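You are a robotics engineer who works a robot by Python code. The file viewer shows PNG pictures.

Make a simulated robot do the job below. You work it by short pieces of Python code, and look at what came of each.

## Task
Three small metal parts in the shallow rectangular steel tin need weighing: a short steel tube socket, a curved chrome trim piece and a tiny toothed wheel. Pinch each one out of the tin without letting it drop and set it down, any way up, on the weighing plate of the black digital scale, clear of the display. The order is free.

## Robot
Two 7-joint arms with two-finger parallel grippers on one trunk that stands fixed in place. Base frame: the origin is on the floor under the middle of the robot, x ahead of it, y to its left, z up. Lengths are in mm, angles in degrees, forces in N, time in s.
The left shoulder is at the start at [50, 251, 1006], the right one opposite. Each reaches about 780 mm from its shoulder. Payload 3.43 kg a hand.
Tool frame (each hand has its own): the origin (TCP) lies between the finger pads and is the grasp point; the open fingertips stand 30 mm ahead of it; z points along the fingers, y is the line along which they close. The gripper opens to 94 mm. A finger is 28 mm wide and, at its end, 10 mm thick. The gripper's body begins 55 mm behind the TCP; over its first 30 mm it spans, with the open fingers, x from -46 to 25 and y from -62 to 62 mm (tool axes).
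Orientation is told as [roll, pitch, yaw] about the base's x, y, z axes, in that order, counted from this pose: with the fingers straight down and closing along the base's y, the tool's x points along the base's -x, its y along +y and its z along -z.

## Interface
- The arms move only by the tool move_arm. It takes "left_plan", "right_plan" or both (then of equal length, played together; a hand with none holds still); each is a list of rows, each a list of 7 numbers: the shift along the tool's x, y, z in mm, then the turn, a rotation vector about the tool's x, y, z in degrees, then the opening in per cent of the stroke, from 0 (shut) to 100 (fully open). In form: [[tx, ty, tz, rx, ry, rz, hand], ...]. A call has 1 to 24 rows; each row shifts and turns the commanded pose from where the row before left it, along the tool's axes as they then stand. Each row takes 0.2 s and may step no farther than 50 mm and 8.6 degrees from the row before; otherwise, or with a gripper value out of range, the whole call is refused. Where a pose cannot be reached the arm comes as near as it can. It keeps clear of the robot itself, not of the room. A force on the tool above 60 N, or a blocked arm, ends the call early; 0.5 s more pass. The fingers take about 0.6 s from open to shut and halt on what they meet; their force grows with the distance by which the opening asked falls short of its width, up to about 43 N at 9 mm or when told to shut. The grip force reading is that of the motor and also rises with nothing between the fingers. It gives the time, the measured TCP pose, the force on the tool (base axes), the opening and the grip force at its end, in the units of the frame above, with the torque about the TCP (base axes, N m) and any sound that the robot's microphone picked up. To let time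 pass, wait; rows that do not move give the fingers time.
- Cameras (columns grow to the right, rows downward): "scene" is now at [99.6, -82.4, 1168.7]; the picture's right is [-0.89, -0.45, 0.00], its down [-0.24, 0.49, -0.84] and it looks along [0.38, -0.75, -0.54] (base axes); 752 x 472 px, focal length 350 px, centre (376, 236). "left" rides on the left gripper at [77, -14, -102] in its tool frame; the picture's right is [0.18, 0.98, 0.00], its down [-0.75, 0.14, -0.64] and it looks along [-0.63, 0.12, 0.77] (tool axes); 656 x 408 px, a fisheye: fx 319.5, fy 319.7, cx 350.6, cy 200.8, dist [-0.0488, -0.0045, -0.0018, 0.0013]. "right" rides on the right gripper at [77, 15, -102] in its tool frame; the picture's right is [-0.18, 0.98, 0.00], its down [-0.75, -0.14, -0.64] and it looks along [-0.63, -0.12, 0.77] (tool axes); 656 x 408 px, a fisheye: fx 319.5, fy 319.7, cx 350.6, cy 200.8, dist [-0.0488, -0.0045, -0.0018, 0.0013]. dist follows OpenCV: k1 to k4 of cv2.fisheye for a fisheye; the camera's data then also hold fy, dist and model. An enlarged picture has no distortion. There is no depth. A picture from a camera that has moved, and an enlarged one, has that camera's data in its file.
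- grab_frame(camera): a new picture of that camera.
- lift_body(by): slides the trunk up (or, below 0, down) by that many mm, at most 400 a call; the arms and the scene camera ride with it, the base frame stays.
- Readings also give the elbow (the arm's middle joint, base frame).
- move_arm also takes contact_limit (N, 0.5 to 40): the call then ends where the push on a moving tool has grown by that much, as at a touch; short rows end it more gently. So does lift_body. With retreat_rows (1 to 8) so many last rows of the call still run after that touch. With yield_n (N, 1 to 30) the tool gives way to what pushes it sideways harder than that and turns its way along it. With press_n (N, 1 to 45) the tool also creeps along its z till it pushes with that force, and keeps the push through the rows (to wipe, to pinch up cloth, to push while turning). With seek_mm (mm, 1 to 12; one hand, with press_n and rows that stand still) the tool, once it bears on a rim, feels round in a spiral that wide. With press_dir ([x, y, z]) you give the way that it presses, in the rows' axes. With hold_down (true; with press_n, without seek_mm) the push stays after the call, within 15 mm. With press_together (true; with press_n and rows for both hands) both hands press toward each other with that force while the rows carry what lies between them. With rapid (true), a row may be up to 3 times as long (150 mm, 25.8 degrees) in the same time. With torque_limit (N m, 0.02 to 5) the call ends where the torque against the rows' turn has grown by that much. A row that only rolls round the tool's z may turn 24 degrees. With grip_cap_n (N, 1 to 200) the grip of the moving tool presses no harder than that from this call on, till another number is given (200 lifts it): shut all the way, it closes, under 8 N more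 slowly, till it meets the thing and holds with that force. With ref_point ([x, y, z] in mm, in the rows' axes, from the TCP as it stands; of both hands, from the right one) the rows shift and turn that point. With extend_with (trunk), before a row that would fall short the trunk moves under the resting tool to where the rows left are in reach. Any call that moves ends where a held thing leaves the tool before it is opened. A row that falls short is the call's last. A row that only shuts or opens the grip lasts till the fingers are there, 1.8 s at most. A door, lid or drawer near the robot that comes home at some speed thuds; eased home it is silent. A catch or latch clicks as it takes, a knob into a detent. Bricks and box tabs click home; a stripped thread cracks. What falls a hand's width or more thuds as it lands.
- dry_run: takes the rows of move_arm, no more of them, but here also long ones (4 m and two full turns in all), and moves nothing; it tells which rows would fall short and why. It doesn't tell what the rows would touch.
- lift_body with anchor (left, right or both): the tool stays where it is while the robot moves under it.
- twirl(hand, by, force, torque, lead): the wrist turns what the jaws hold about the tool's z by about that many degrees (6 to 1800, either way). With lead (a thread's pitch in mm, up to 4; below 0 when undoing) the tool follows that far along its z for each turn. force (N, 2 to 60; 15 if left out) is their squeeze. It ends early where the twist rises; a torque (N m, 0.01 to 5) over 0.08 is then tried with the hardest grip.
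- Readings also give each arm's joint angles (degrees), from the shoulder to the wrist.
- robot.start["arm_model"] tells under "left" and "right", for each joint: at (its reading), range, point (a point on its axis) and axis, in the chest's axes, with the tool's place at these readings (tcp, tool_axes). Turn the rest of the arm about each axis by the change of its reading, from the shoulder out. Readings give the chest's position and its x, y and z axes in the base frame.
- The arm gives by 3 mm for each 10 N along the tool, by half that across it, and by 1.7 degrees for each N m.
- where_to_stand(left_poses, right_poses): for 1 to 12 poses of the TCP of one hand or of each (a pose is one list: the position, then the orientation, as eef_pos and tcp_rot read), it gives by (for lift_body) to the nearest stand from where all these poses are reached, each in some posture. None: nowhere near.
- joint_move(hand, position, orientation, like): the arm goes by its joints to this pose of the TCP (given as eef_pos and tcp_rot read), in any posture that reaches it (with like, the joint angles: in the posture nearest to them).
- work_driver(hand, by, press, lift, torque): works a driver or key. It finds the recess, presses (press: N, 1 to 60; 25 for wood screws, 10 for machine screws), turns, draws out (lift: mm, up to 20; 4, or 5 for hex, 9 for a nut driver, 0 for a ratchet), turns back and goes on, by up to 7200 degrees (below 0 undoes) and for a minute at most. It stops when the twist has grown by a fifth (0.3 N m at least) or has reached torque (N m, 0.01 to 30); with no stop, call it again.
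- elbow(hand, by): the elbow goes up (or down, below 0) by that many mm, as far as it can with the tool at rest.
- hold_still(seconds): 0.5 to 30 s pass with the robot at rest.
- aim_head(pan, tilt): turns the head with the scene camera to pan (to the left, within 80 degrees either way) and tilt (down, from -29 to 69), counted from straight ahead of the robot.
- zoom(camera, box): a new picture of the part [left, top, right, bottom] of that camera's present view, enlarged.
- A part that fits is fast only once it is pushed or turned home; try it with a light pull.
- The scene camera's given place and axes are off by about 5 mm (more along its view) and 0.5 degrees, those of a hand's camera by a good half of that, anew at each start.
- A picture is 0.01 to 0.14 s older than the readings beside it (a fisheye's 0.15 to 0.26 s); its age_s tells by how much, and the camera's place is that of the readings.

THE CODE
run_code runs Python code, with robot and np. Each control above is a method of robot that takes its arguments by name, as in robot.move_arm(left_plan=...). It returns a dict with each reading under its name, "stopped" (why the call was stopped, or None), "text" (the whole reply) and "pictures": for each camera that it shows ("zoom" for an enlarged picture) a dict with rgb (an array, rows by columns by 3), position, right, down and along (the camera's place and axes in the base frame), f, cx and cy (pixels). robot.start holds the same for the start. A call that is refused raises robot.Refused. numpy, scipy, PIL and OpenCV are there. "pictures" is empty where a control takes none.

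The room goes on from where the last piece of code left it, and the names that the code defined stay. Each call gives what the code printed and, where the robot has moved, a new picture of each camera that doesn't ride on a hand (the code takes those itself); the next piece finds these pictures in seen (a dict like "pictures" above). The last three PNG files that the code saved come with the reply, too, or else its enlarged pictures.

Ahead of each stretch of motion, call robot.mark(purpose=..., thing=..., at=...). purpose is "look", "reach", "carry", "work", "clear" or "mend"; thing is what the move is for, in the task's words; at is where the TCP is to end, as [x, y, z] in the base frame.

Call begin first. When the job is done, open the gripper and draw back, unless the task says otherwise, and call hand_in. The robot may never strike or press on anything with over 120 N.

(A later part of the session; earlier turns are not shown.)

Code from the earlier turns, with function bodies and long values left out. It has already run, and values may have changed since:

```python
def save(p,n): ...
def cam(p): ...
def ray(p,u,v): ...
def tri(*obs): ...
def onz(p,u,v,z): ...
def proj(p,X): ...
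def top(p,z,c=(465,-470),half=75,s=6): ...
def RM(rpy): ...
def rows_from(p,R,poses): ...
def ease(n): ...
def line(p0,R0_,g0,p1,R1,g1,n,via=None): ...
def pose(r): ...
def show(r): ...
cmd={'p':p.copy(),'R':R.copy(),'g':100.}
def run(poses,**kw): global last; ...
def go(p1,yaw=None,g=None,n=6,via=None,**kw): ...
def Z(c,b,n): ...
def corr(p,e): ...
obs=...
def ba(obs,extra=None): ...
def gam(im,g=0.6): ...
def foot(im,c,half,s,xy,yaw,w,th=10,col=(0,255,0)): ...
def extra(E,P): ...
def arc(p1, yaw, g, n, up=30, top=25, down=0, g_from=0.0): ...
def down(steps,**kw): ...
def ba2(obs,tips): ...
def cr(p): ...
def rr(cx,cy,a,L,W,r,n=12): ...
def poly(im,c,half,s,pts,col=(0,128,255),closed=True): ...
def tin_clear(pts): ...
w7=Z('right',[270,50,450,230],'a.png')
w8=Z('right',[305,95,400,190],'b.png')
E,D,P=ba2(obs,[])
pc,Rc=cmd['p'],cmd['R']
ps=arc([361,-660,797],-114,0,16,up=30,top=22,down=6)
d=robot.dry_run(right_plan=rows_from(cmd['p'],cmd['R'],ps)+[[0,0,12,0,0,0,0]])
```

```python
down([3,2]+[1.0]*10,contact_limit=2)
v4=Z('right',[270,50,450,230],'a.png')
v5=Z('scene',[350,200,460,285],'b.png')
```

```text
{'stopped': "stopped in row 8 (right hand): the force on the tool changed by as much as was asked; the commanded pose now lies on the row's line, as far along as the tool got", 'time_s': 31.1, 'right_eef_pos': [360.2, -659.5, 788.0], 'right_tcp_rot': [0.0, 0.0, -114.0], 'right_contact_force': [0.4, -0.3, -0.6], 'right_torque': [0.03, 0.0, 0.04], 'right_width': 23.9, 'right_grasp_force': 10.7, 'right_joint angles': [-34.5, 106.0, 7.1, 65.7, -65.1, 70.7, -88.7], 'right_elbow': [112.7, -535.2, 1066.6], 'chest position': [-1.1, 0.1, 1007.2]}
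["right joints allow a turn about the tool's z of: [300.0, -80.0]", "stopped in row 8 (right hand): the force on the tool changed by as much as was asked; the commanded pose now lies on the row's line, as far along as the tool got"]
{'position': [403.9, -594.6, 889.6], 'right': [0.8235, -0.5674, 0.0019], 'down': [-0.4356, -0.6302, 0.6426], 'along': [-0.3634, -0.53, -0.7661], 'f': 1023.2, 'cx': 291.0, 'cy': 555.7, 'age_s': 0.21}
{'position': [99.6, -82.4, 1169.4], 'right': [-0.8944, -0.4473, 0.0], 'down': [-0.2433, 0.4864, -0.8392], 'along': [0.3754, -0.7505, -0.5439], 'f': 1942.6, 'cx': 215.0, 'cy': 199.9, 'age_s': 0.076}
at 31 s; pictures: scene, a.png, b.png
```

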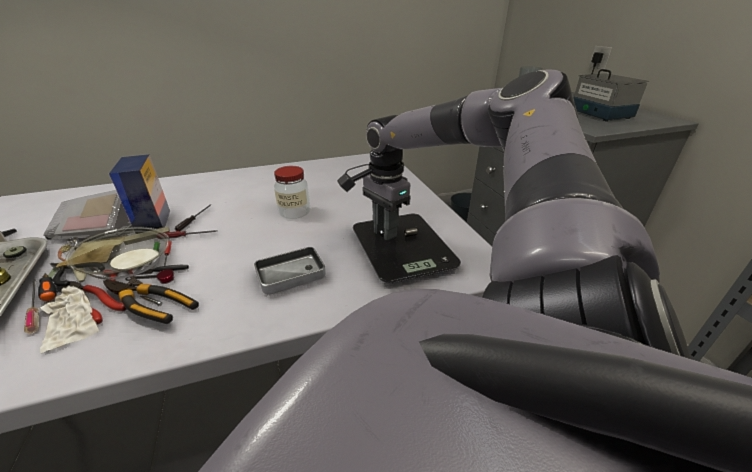

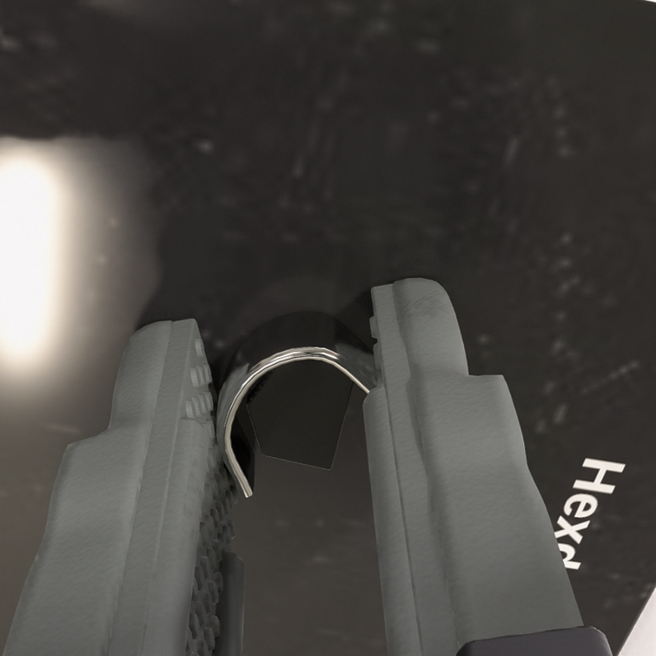

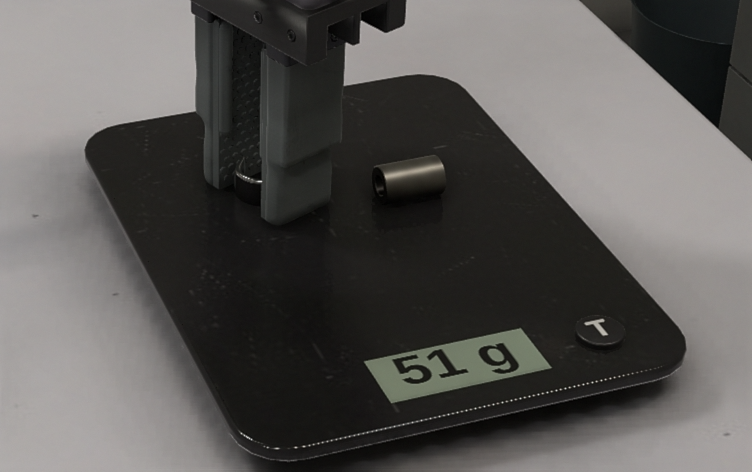

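```python
cmd['p']=np.array([360.5,-660,788.2]);cmd['R']=RM([0,0,-114])
robot.mark(purpose='clear',thing='curved chrome trim piece',at=[360.5,-660,788])
run([(cmd['p'],cmd['R'],g) for g in (26,31,36)])
v6=Z('right',[270,50,450,230],'a.png')
if last['right_width']>31:
    ps=arc([454.2,-500.1,789],-128,26,15,up=28,top=18,down=24)
    d=robot.dry_run(right_plan=rows_from(cmd['p'],cmd['R'],ps)+[[0,0,16,0,0,0,26]]);print(d['text'])
    if 'every row' in d['text']:
        robot.mark(purpose='reach',thing='tiny toothed wheel',at=[454.2,-500.1,775])
        run(ps)
        v7=Z('right',[270,50,450,230],'b.png')
        v8=Z('scene',[240,180,480,310],'c.png')
```

```text
{'stopped': None, 'time_s': 32.2, 'right_eef_pos': [360.2, -659.2, 786.9], 'right_tcp_rot': [0.0, 0.0, -114.0], 'right_contact_force': [-0.5, 0.6, -0.8], 'right_torque': [0.01, -0.01, 0.01], 'right_width': 33.9, 'right_grasp_force': 0.0, 'right_joint angles': [-34.9, 106.2, 7.3, 65.6, -64.9, 70.7, -88.7], 'right_elbow': [116.5, -533.1, 1063.6], 'chest position': [-1.1, 0.1, 1007.2]}
["right joints allow a turn about the tool's z of: [300.0, -80.0]"]
{'position': [405.7, -593.5, 888.9], 'right': [0.8229, -0.5681, 0.0013], 'down': [-0.4354, -0.6293, 0.6437], 'along': [-0.3649, -0.5303, -0.7653], 'f': 1023.2, 'cx': 291.0, 'cy': 555.7, 'age_s': 0.196}
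every row is in reach
{'stopped': None, 'time_s': 35.7, 'right_eef_pos': [455.4, -500.7, 789.5], 'right_tcp_rot': [0.0, -0.3, -128.1], 'right_contact_force': [-0.7, 0.5, 0.2], 'right_torque': [-0.04, -0.02, 0.04], 'right_width': 24.7, 'right_grasp_force': 0.0, 'right_joint angles': [-48.8, 126.5, 16.1, 79.4, -55.9, 60.6, -50.9], 'right_elbow': [197.4, -489.6, 1111.9], 'chest position': [-1.1, 0.1, 1007.2]}
["right joints allow a turn about the tool's z of: [240.0, -120.0]"]
{'position': [513.3, -448.6, 888.9], 'right': [0.6611, -0.7503, -0.0011], 'down': [-0.5718, -0.5048, 0.6467], 'along': [-0.4857, -0.427, -0.7627], 'f': 1023.2, 'cx': 291.0, 'cy': 555.7, 'age_s': 0.211}
{'position': [99.6, -82.3, 1169.4], 'right': [-0.8944, -0.4473, 0.0], 'down': [-0.2432, 0.4864, -0.8392], 'along': [0.3754, -0.7505, -0.5438], 'f': 1096.2, 'cx': 426.1, 'cy': 207.8, 'age_s': 0.077}
at 36 s; pictures: scene, a.png, b.png, c.png
```

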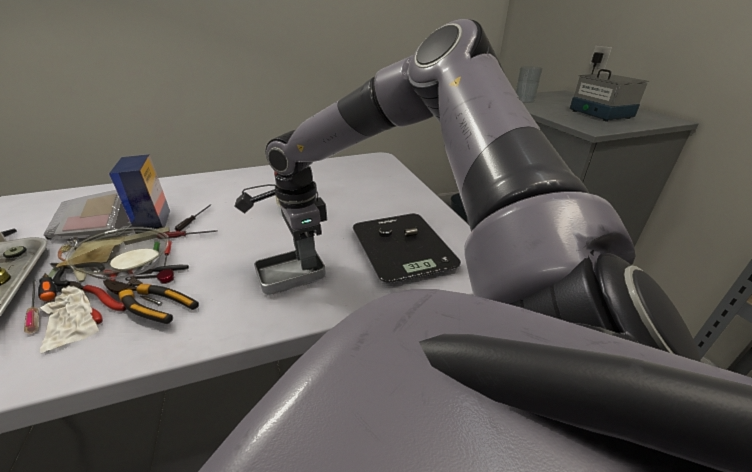

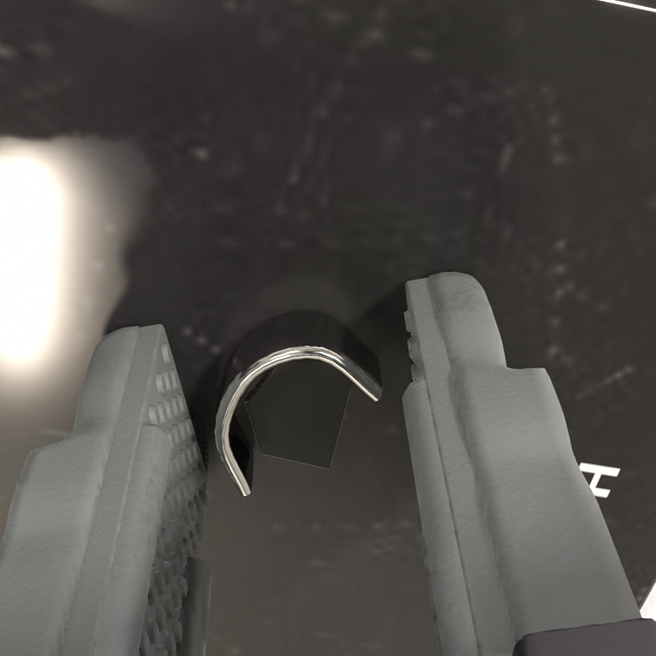

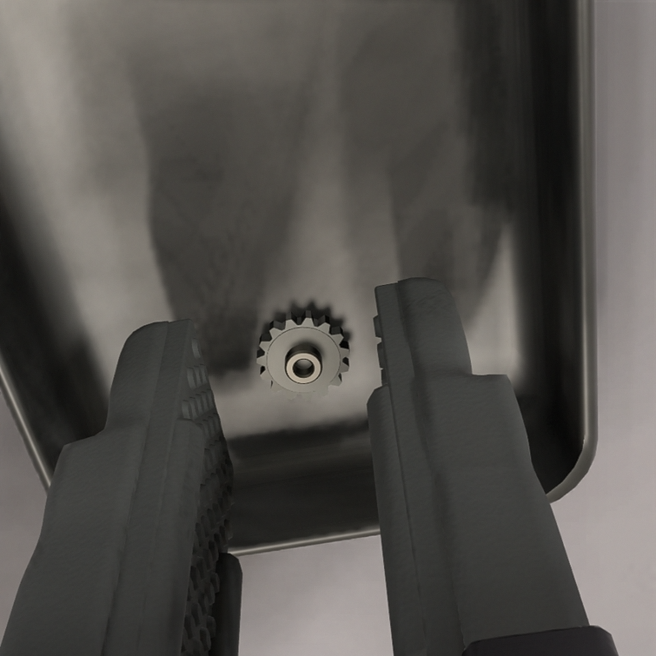

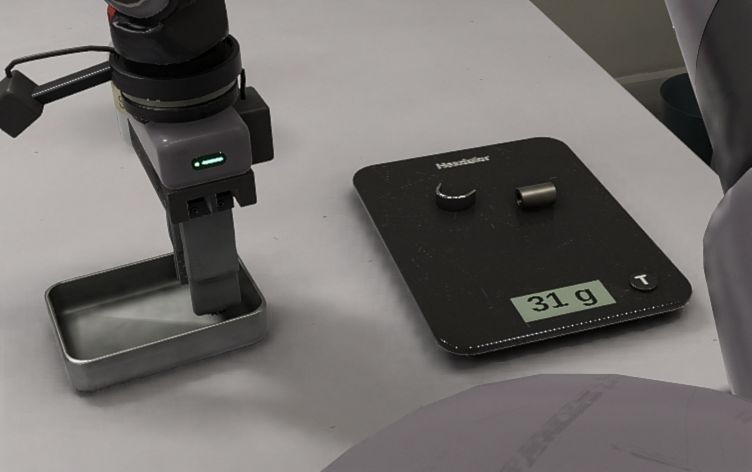

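```python
tc=dict(v7);tc.update(position=[77,15,-102],right=[-0.1831,0.9831,0],down=[-0.7548,-0.1405,-0.6408],along=[-0.6299,-0.1174,0.7677])
tq=corr(tc,E['r'])
for uv in [(190,319),(376,286)]: print('pad',onz(tq,*uv,30).round(1))
for z in (39,41,43): print('hub',onz(tq,303,367,z).round(1),onz(tq,257,362,z+3).round(1),onz(tq,349,350,z+3).round(1))
print('rim',onz(tq,300,541,26).round(1))
```

```text
pad [ 13.8 -12.4  30. ]
pad [14.  14.5 30. ]
hub [-1.8  1.4 39. ] [-1.2 -6.  42. ] [-1.8  8.9 42. ]
hub [-2.9  1.2 41. ] [-2.3 -6.3 44. ] [-2.9  8.8 44. ]
hub [-4.  1. 43.] [-3.4 -6.6 46. ] [-3.9  8.7 46. ]
rim [-26.2  -3.5  26. ]
at 36 s; pictures: none, as the robot has not moved
```

```python
robot.mark(purpose='reach',thing='tiny toothed wheel',at=[454.2,-500.1,774])
down([4,4,2.5]+[1.0]*9,contact_limit=2)
v9=Z('right',[310,105,400,195],'a.png')
v10=Z('scene',[262,235,342,295],'b.png')
```

```text
{'stopped': "stopped in row 9 (right hand): the force on the tool changed by as much as was asked; the commanded pose now lies on the row's line, as far along as the tool got", 'time_s': 38.0, 'right_eef_pos': [452.9, -500.3, 774.8], 'right_tcp_rot': [0.0, -0.3, -128.1], 'right_contact_force': [0.0, 0.4, 0.1], 'right_torque': [-0.03, -0.01, 0.03], 'right_width': 24.8, 'right_grasp_force': 0.1, 'right_joint angles': [-51.0, 126.5, 16.3, 79.3, -56.0, 58.6, -50.8], 'right_elbow': [203.0, -486.2, 1103.2], 'chest position': [-1.1, 0.1, 1007.2]}
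["right joints allow a turn about the tool's z of: [240.0, -120.0]", "stopped in row 9 (right hand): the force on the tool changed by as much as was asked; the commanded pose now lies on the row's line, as far along as the tool got"]
{'position': [513.6, -446.9, 874.9], 'right': [0.6605, -0.7508, -0.001], 'down': [-0.572, -0.5041, 0.6471], 'along': [-0.4864, -0.4268, -0.7624], 'f': 2221.3, 'cx': 295.6, 'cy': 696.5, 'age_s': 0.2}
{'position': [99.6, -82.3, 1169.4], 'right': [-0.8944, -0.4473, 0.0], 'down': [-0.2432, 0.4864, -0.8392], 'along': [0.3754, -0.7506, -0.5438], 'f': 2752.1, 'cx': 958.1, 'cy': 7.9, 'age_s': 0.099}
at 38 s; pictures: scene, a.png, b.png
```

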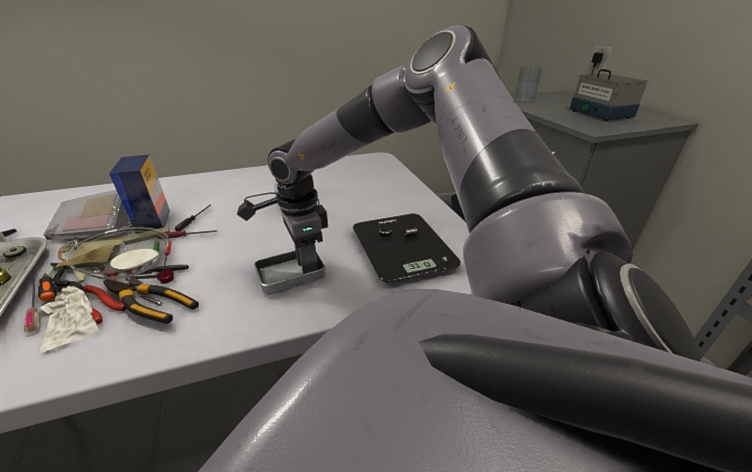

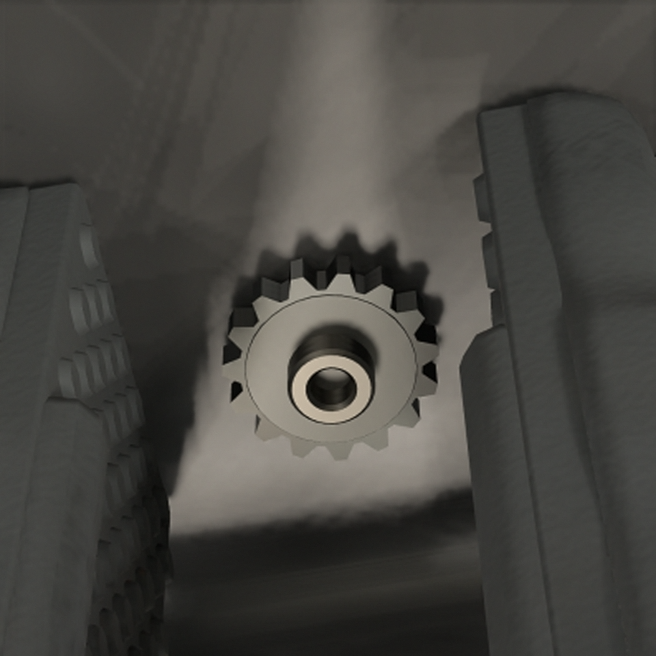

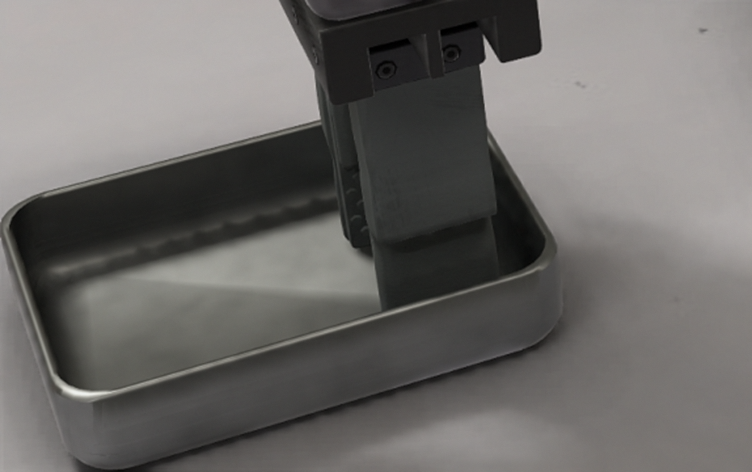

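```python
cmd['p']=np.array([454.2,-500.3,774.6]);cmd['R']=RM([0,0,-128])
run([(cmd['p'],cmd['R'],0)],grip_cap_n=11)
v11=Z('right',[310,105,400,195],'a.png')
```

```text
{'stopped': None, 'time_s': 39.6, 'right_eef_pos': [452.8, -500.4, 774.8], 'right_tcp_rot': [0.0, -0.3, -128.1], 'right_contact_force': [-0.2, -0.8, 0.1], 'right_torque': [-0.01, -0.01, 0.0], 'right_width': 11.3, 'right_grasp_force': 8.5, 'right_joint angles': [-51.0, 126.5, 16.3, 79.3, -56.0, 58.6, -50.8], 'right_elbow': [205.9, -485.9, 1106.9], 'chest position': [-1.1, 0.1, 1007.2]}
["right joints allow a turn about the tool's z of: [240.0, -120.0]"]
{'position': [513.6, -446.9, 874.9], 'right': [0.6605, -0.7508, -0.0011], 'down': [-0.5719, -0.5041, 0.6471], 'along': [-0.4865, -0.4268, -0.7624], 'f': 2221.3, 'cx': 295.6, 'cy': 696.5, 'age_s': 0.204}
at 40 s; pictures: scene, a.png
```

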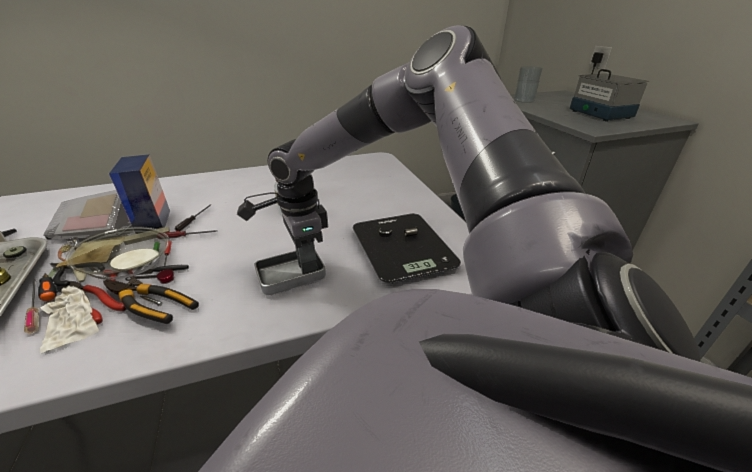

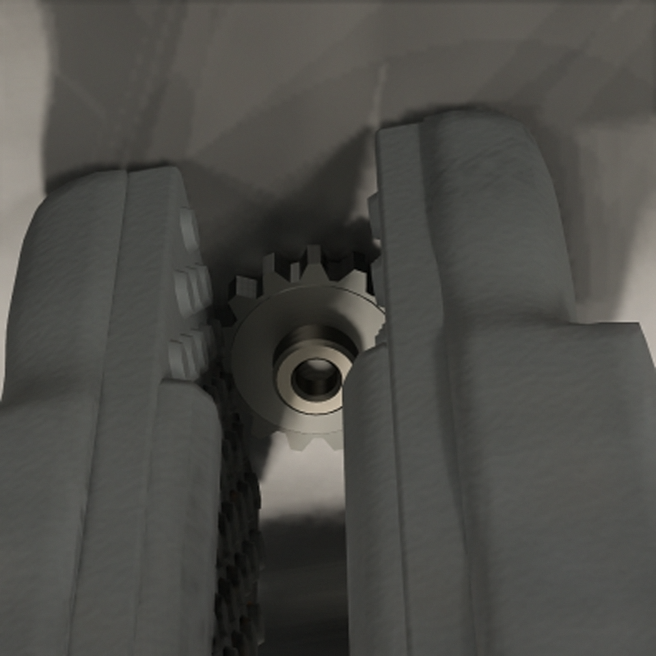

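```python
robot.mark(purpose='carry',thing='tiny toothed wheel',at=[321,-627,788])
go(cmd['p']+[0,0,8],n=2)
v12=Z('right',[310,105,400,195],'a.png')
```

```text
{'stopped': None, 'time_s': 40.4, 'right_eef_pos': [453.2, -500.2, 781.1], 'right_tcp_rot': [0.0, -0.3, -128.1], 'right_contact_force': [0.1, -0.3, -0.2], 'right_torque': [0.02, 0.01, -0.01], 'right_width': 11.3, 'right_grasp_force': 7.2, 'right_joint angles': [-49.8, 126.5, 16.1, 79.4, -55.9, 59.6, -50.8], 'right_elbow': [202.3, -488.6, 1109.8], 'chest position': [-1.1, 0.1, 1007.2]}
["right joints allow a turn about the tool's z of: [240.0, -120.0]"]
{'position': [514.0, -447.7, 882.7], 'right': [0.6608, -0.7506, 0.0002], 'down': [-0.5728, -0.504, 0.6464], 'along': [-0.4851, -0.4272, -0.763], 'f': 2221.3, 'cx': 295.6, 'cy': 696.5, 'age_s': 0.206}
at 40 s; pictures: scene, a.png
```

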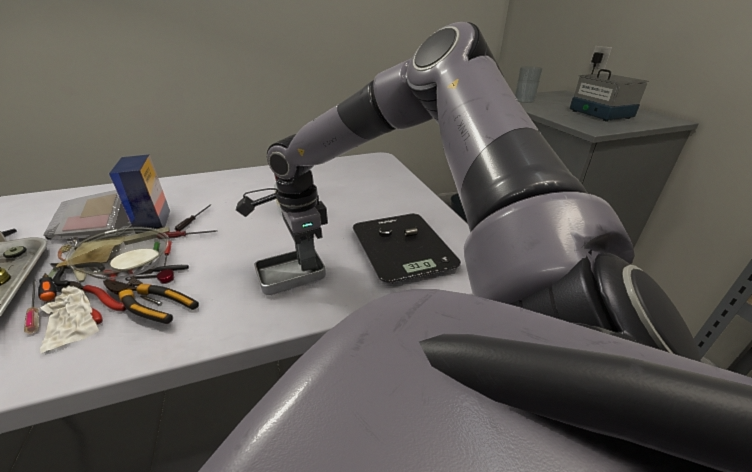

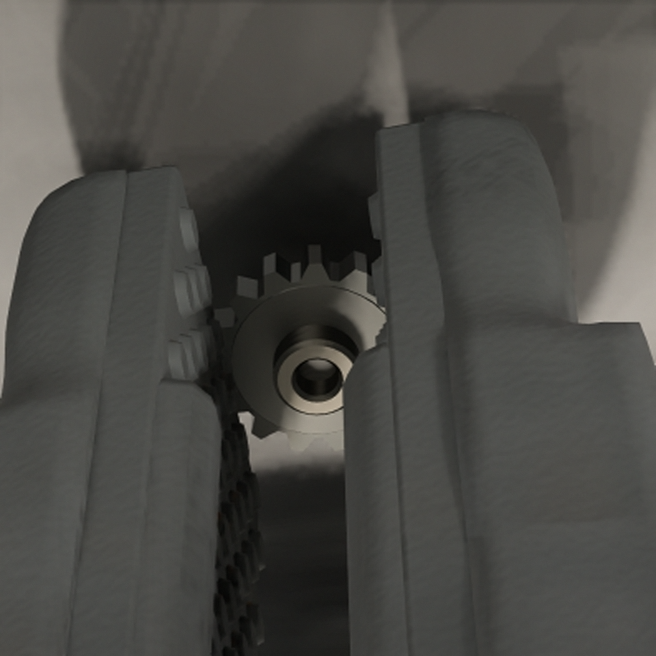

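```python
ps=arc([322,-629,796],-128,0,14,up=24,top=14,down=14)
d=robot.dry_run(right_plan=rows_from(cmd['p'],cmd['R'],ps)+[[0,0,12,0,0,0,0]]);print(d['text'])
if 'every row' in d['text']:
    robot.mark(purpose='carry',thing='tiny toothed wheel',at=[322,-629,788])
    run(ps)
    if not last['stopped'] and last['right_width']>10:
        down([2.5,1.5]+[1.0]*10,contact_limit=2)
    v13=Z('right',[310,105,400,195],'a.png')
    v14=Z('scene',[350,200,460,285],'b.png')
```

```text
every row is in reach
{'stopped': None, 'time_s': 43.6, 'right_eef_pos': [322.2, -628.2, 796.3], 'right_tcp_rot': [0.0, -0.3, -128.1], 'right_contact_force': [-0.4, 0.1, 0.6], 'right_torque': [-0.01, 0.02, 0.01], 'right_width': 11.3, 'right_grasp_force': 8.4, 'right_joint angles': [0.3, 107.3, -26.0, 82.9, -68.4, 68.2, -67.3], 'right_elbow': [66.5, -538.9, 1083.7], 'chest position': [-1.1, -0.0, 1007.2]}
["right joints allow a turn about the tool's z of: [290.0, -100.0]"]
{'stopped': "stopped in row 9 (right hand): the force on the tool changed by as much as was asked; the commanded pose now lies on the row's line, as far along as the tool got", 'time_s': 45.8, 'right_eef_pos': [322.0, -629.8, 788.0], 'right_tcp_rot': [0.0, -0.3, -128.1], 'right_contact_force': [-0.2, -0.8, 0.3], 'right_torque': [0.02, 0.0, 0.0], 'right_width': 11.3, 'right_grasp_force': 8.3, 'right_joint angles': [-0.6, 106.3, -25.5, 82.5, -69.2, 67.7, -67.2], 'right_elbow': [69.0, -539.5, 1079.7], 'chest position': [-1.1, 0.1, 1007.2]}
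["right joints allow a turn about the tool's z of: [290.0, -100.0]", "stopped in row 9 (right hand): the force on the tool changed by as much as was asked; the commanded pose now lies on the row's line, as far along as the tool got"]
{'position': [381.9, -576.0, 888.3], 'right': [0.6602, -0.7511, 0.0001], 'down': [-0.5736, -0.5042, 0.6457], 'along': [-0.4849, -0.4263, -0.7636], 'f': 2221.3, 'cx': 295.6, 'cy': 696.5, 'age_s': 0.222}
{'position': [99.6, -82.4, 1169.4], 'right': [-0.8944, -0.4473, 0.0], 'down': [-0.2433, 0.4864, -0.8392], 'along': [0.3754, -0.7505, -0.5439], 'f': 1942.6, 'cx': 215.0, 'cy': 199.9, 'age_s': 0.088}
at 46 s; pictures: scene, a.png, b.png
```

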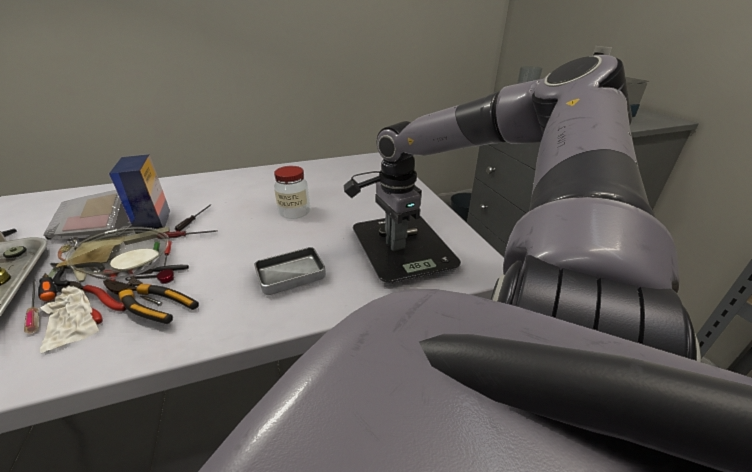

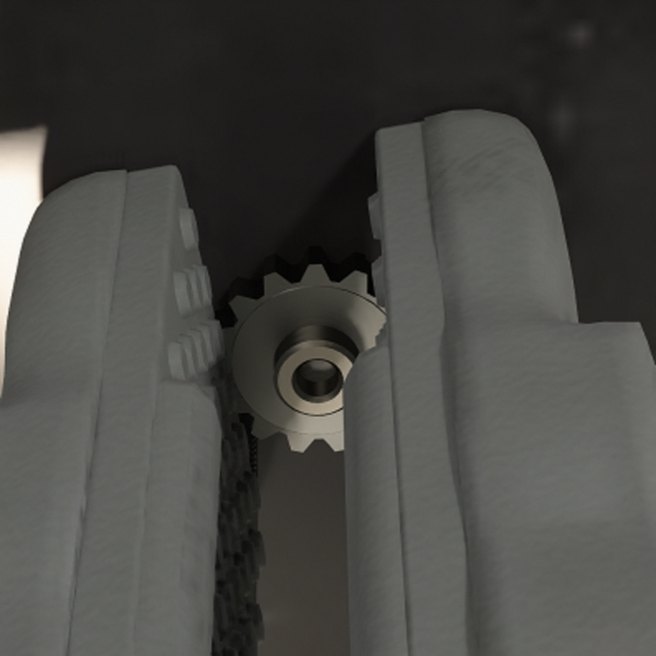

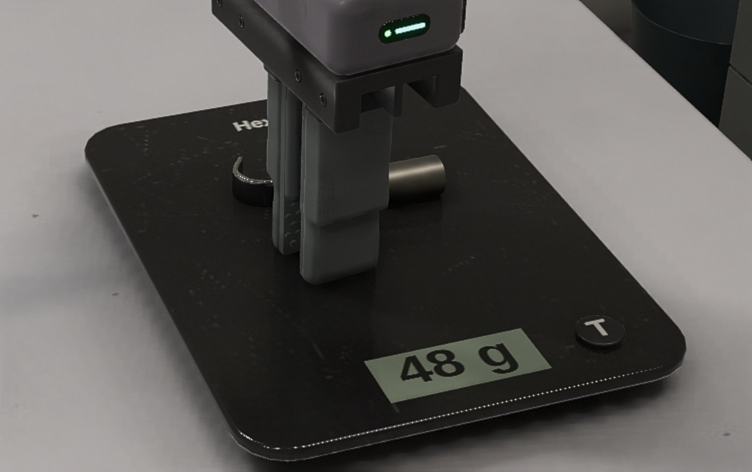

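```python
cmd['p']=np.array([322,-629,788.]);cmd['R']=RM([0,0,-128])
robot.mark(purpose='clear',thing='tiny toothed wheel',at=[326,-605,925])
p0=cmd['p'];Rk=cmd['R']
ps=[(p0,Rk,g) for g in (14,19,25,25,25)]
for dz,dy,g in [(5,0,25),(15,0,25),(32,0,25),(55,2,30),(80,7,55),(103,13,80),(121,19,100),(132,23,100),(137,24,100)]:
    ps.append((p0+[dy/6,dy,dz],Rk,g))
d=robot.dry_run(right_plan=rows_from(p0,Rk,ps));print(d['text'])
if 'every row' in d['text']:
    run(ps)
    f1=Z('scene',[340,200,480,300],'a.png')
    f2=Z('scene',[240,220,340,300],'b.png')
    h9=robot.grab_frame(camera='right')['pictures']['right'];save(h9,'c.png')
```

```text
every row is in reach
{'stopped': None, 'time_s': 49.4, 'right_eef_pos': [326.8, -605.2, 925.5], 'right_tcp_rot': [-0.3, -0.2, -128.2], 'right_contact_force': [-0.5, -0.6, -0.2], 'right_torque': [0.0, 0.0, 0.02], 'right_width': 93.5, 'right_grasp_force': 0.0, 'right_joint angles': [5.7, 118.6, -18.9, 83.5, -60.1, 82.6, -66.7], 'right_elbow': [54.5, -515.0, 1143.5], 'chest position': [-1.1, 0.1, 1007.2]}
["right joints allow a turn about the tool's z of: [260.0, -110.0]"]
{'position': [99.6, -82.4, 1169.4], 'right': [-0.8944, -0.4473, 0.0], 'down': [-0.2433, 0.4865, -0.8391], 'along': [0.3754, -0.7505, -0.5439], 'f': 1651.2, 'cx': 215.5, 'cy': 169.9, 'age_s': 0.097}
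{'position': [99.6, -82.4, 1169.4], 'right': [-0.8944, -0.4473, 0.0], 'down': [-0.2433, 0.4865, -0.8391], 'along': [0.3754, -0.7505, -0.5439], 'f': 2064.1, 'cx': 883.4, 'cy': 94.4, 'age_s': 0.097}
at 49 s; pictures: scene, a.png, b.png, c.png
```

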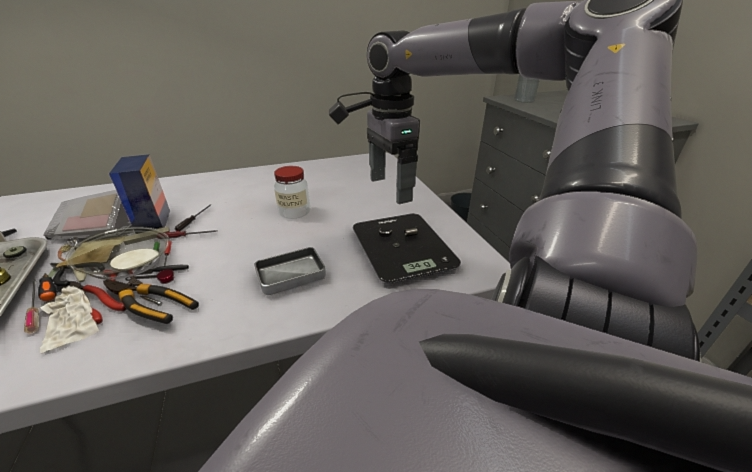

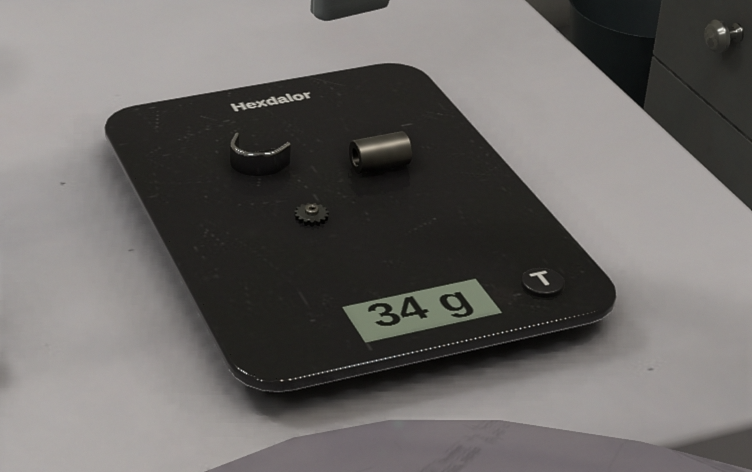

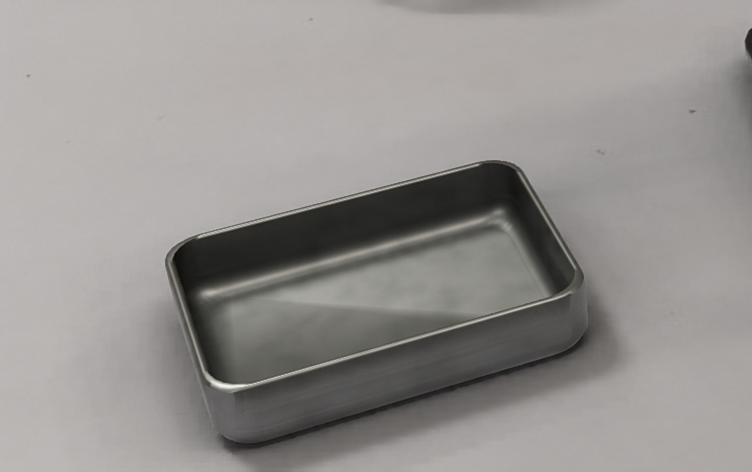

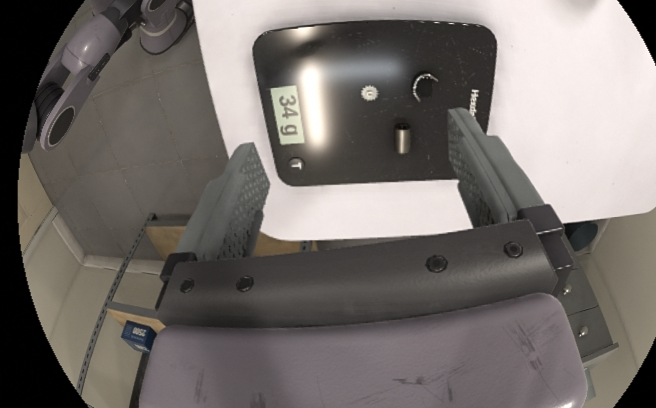

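Request:
hand_in()

```text
Handed in.
```

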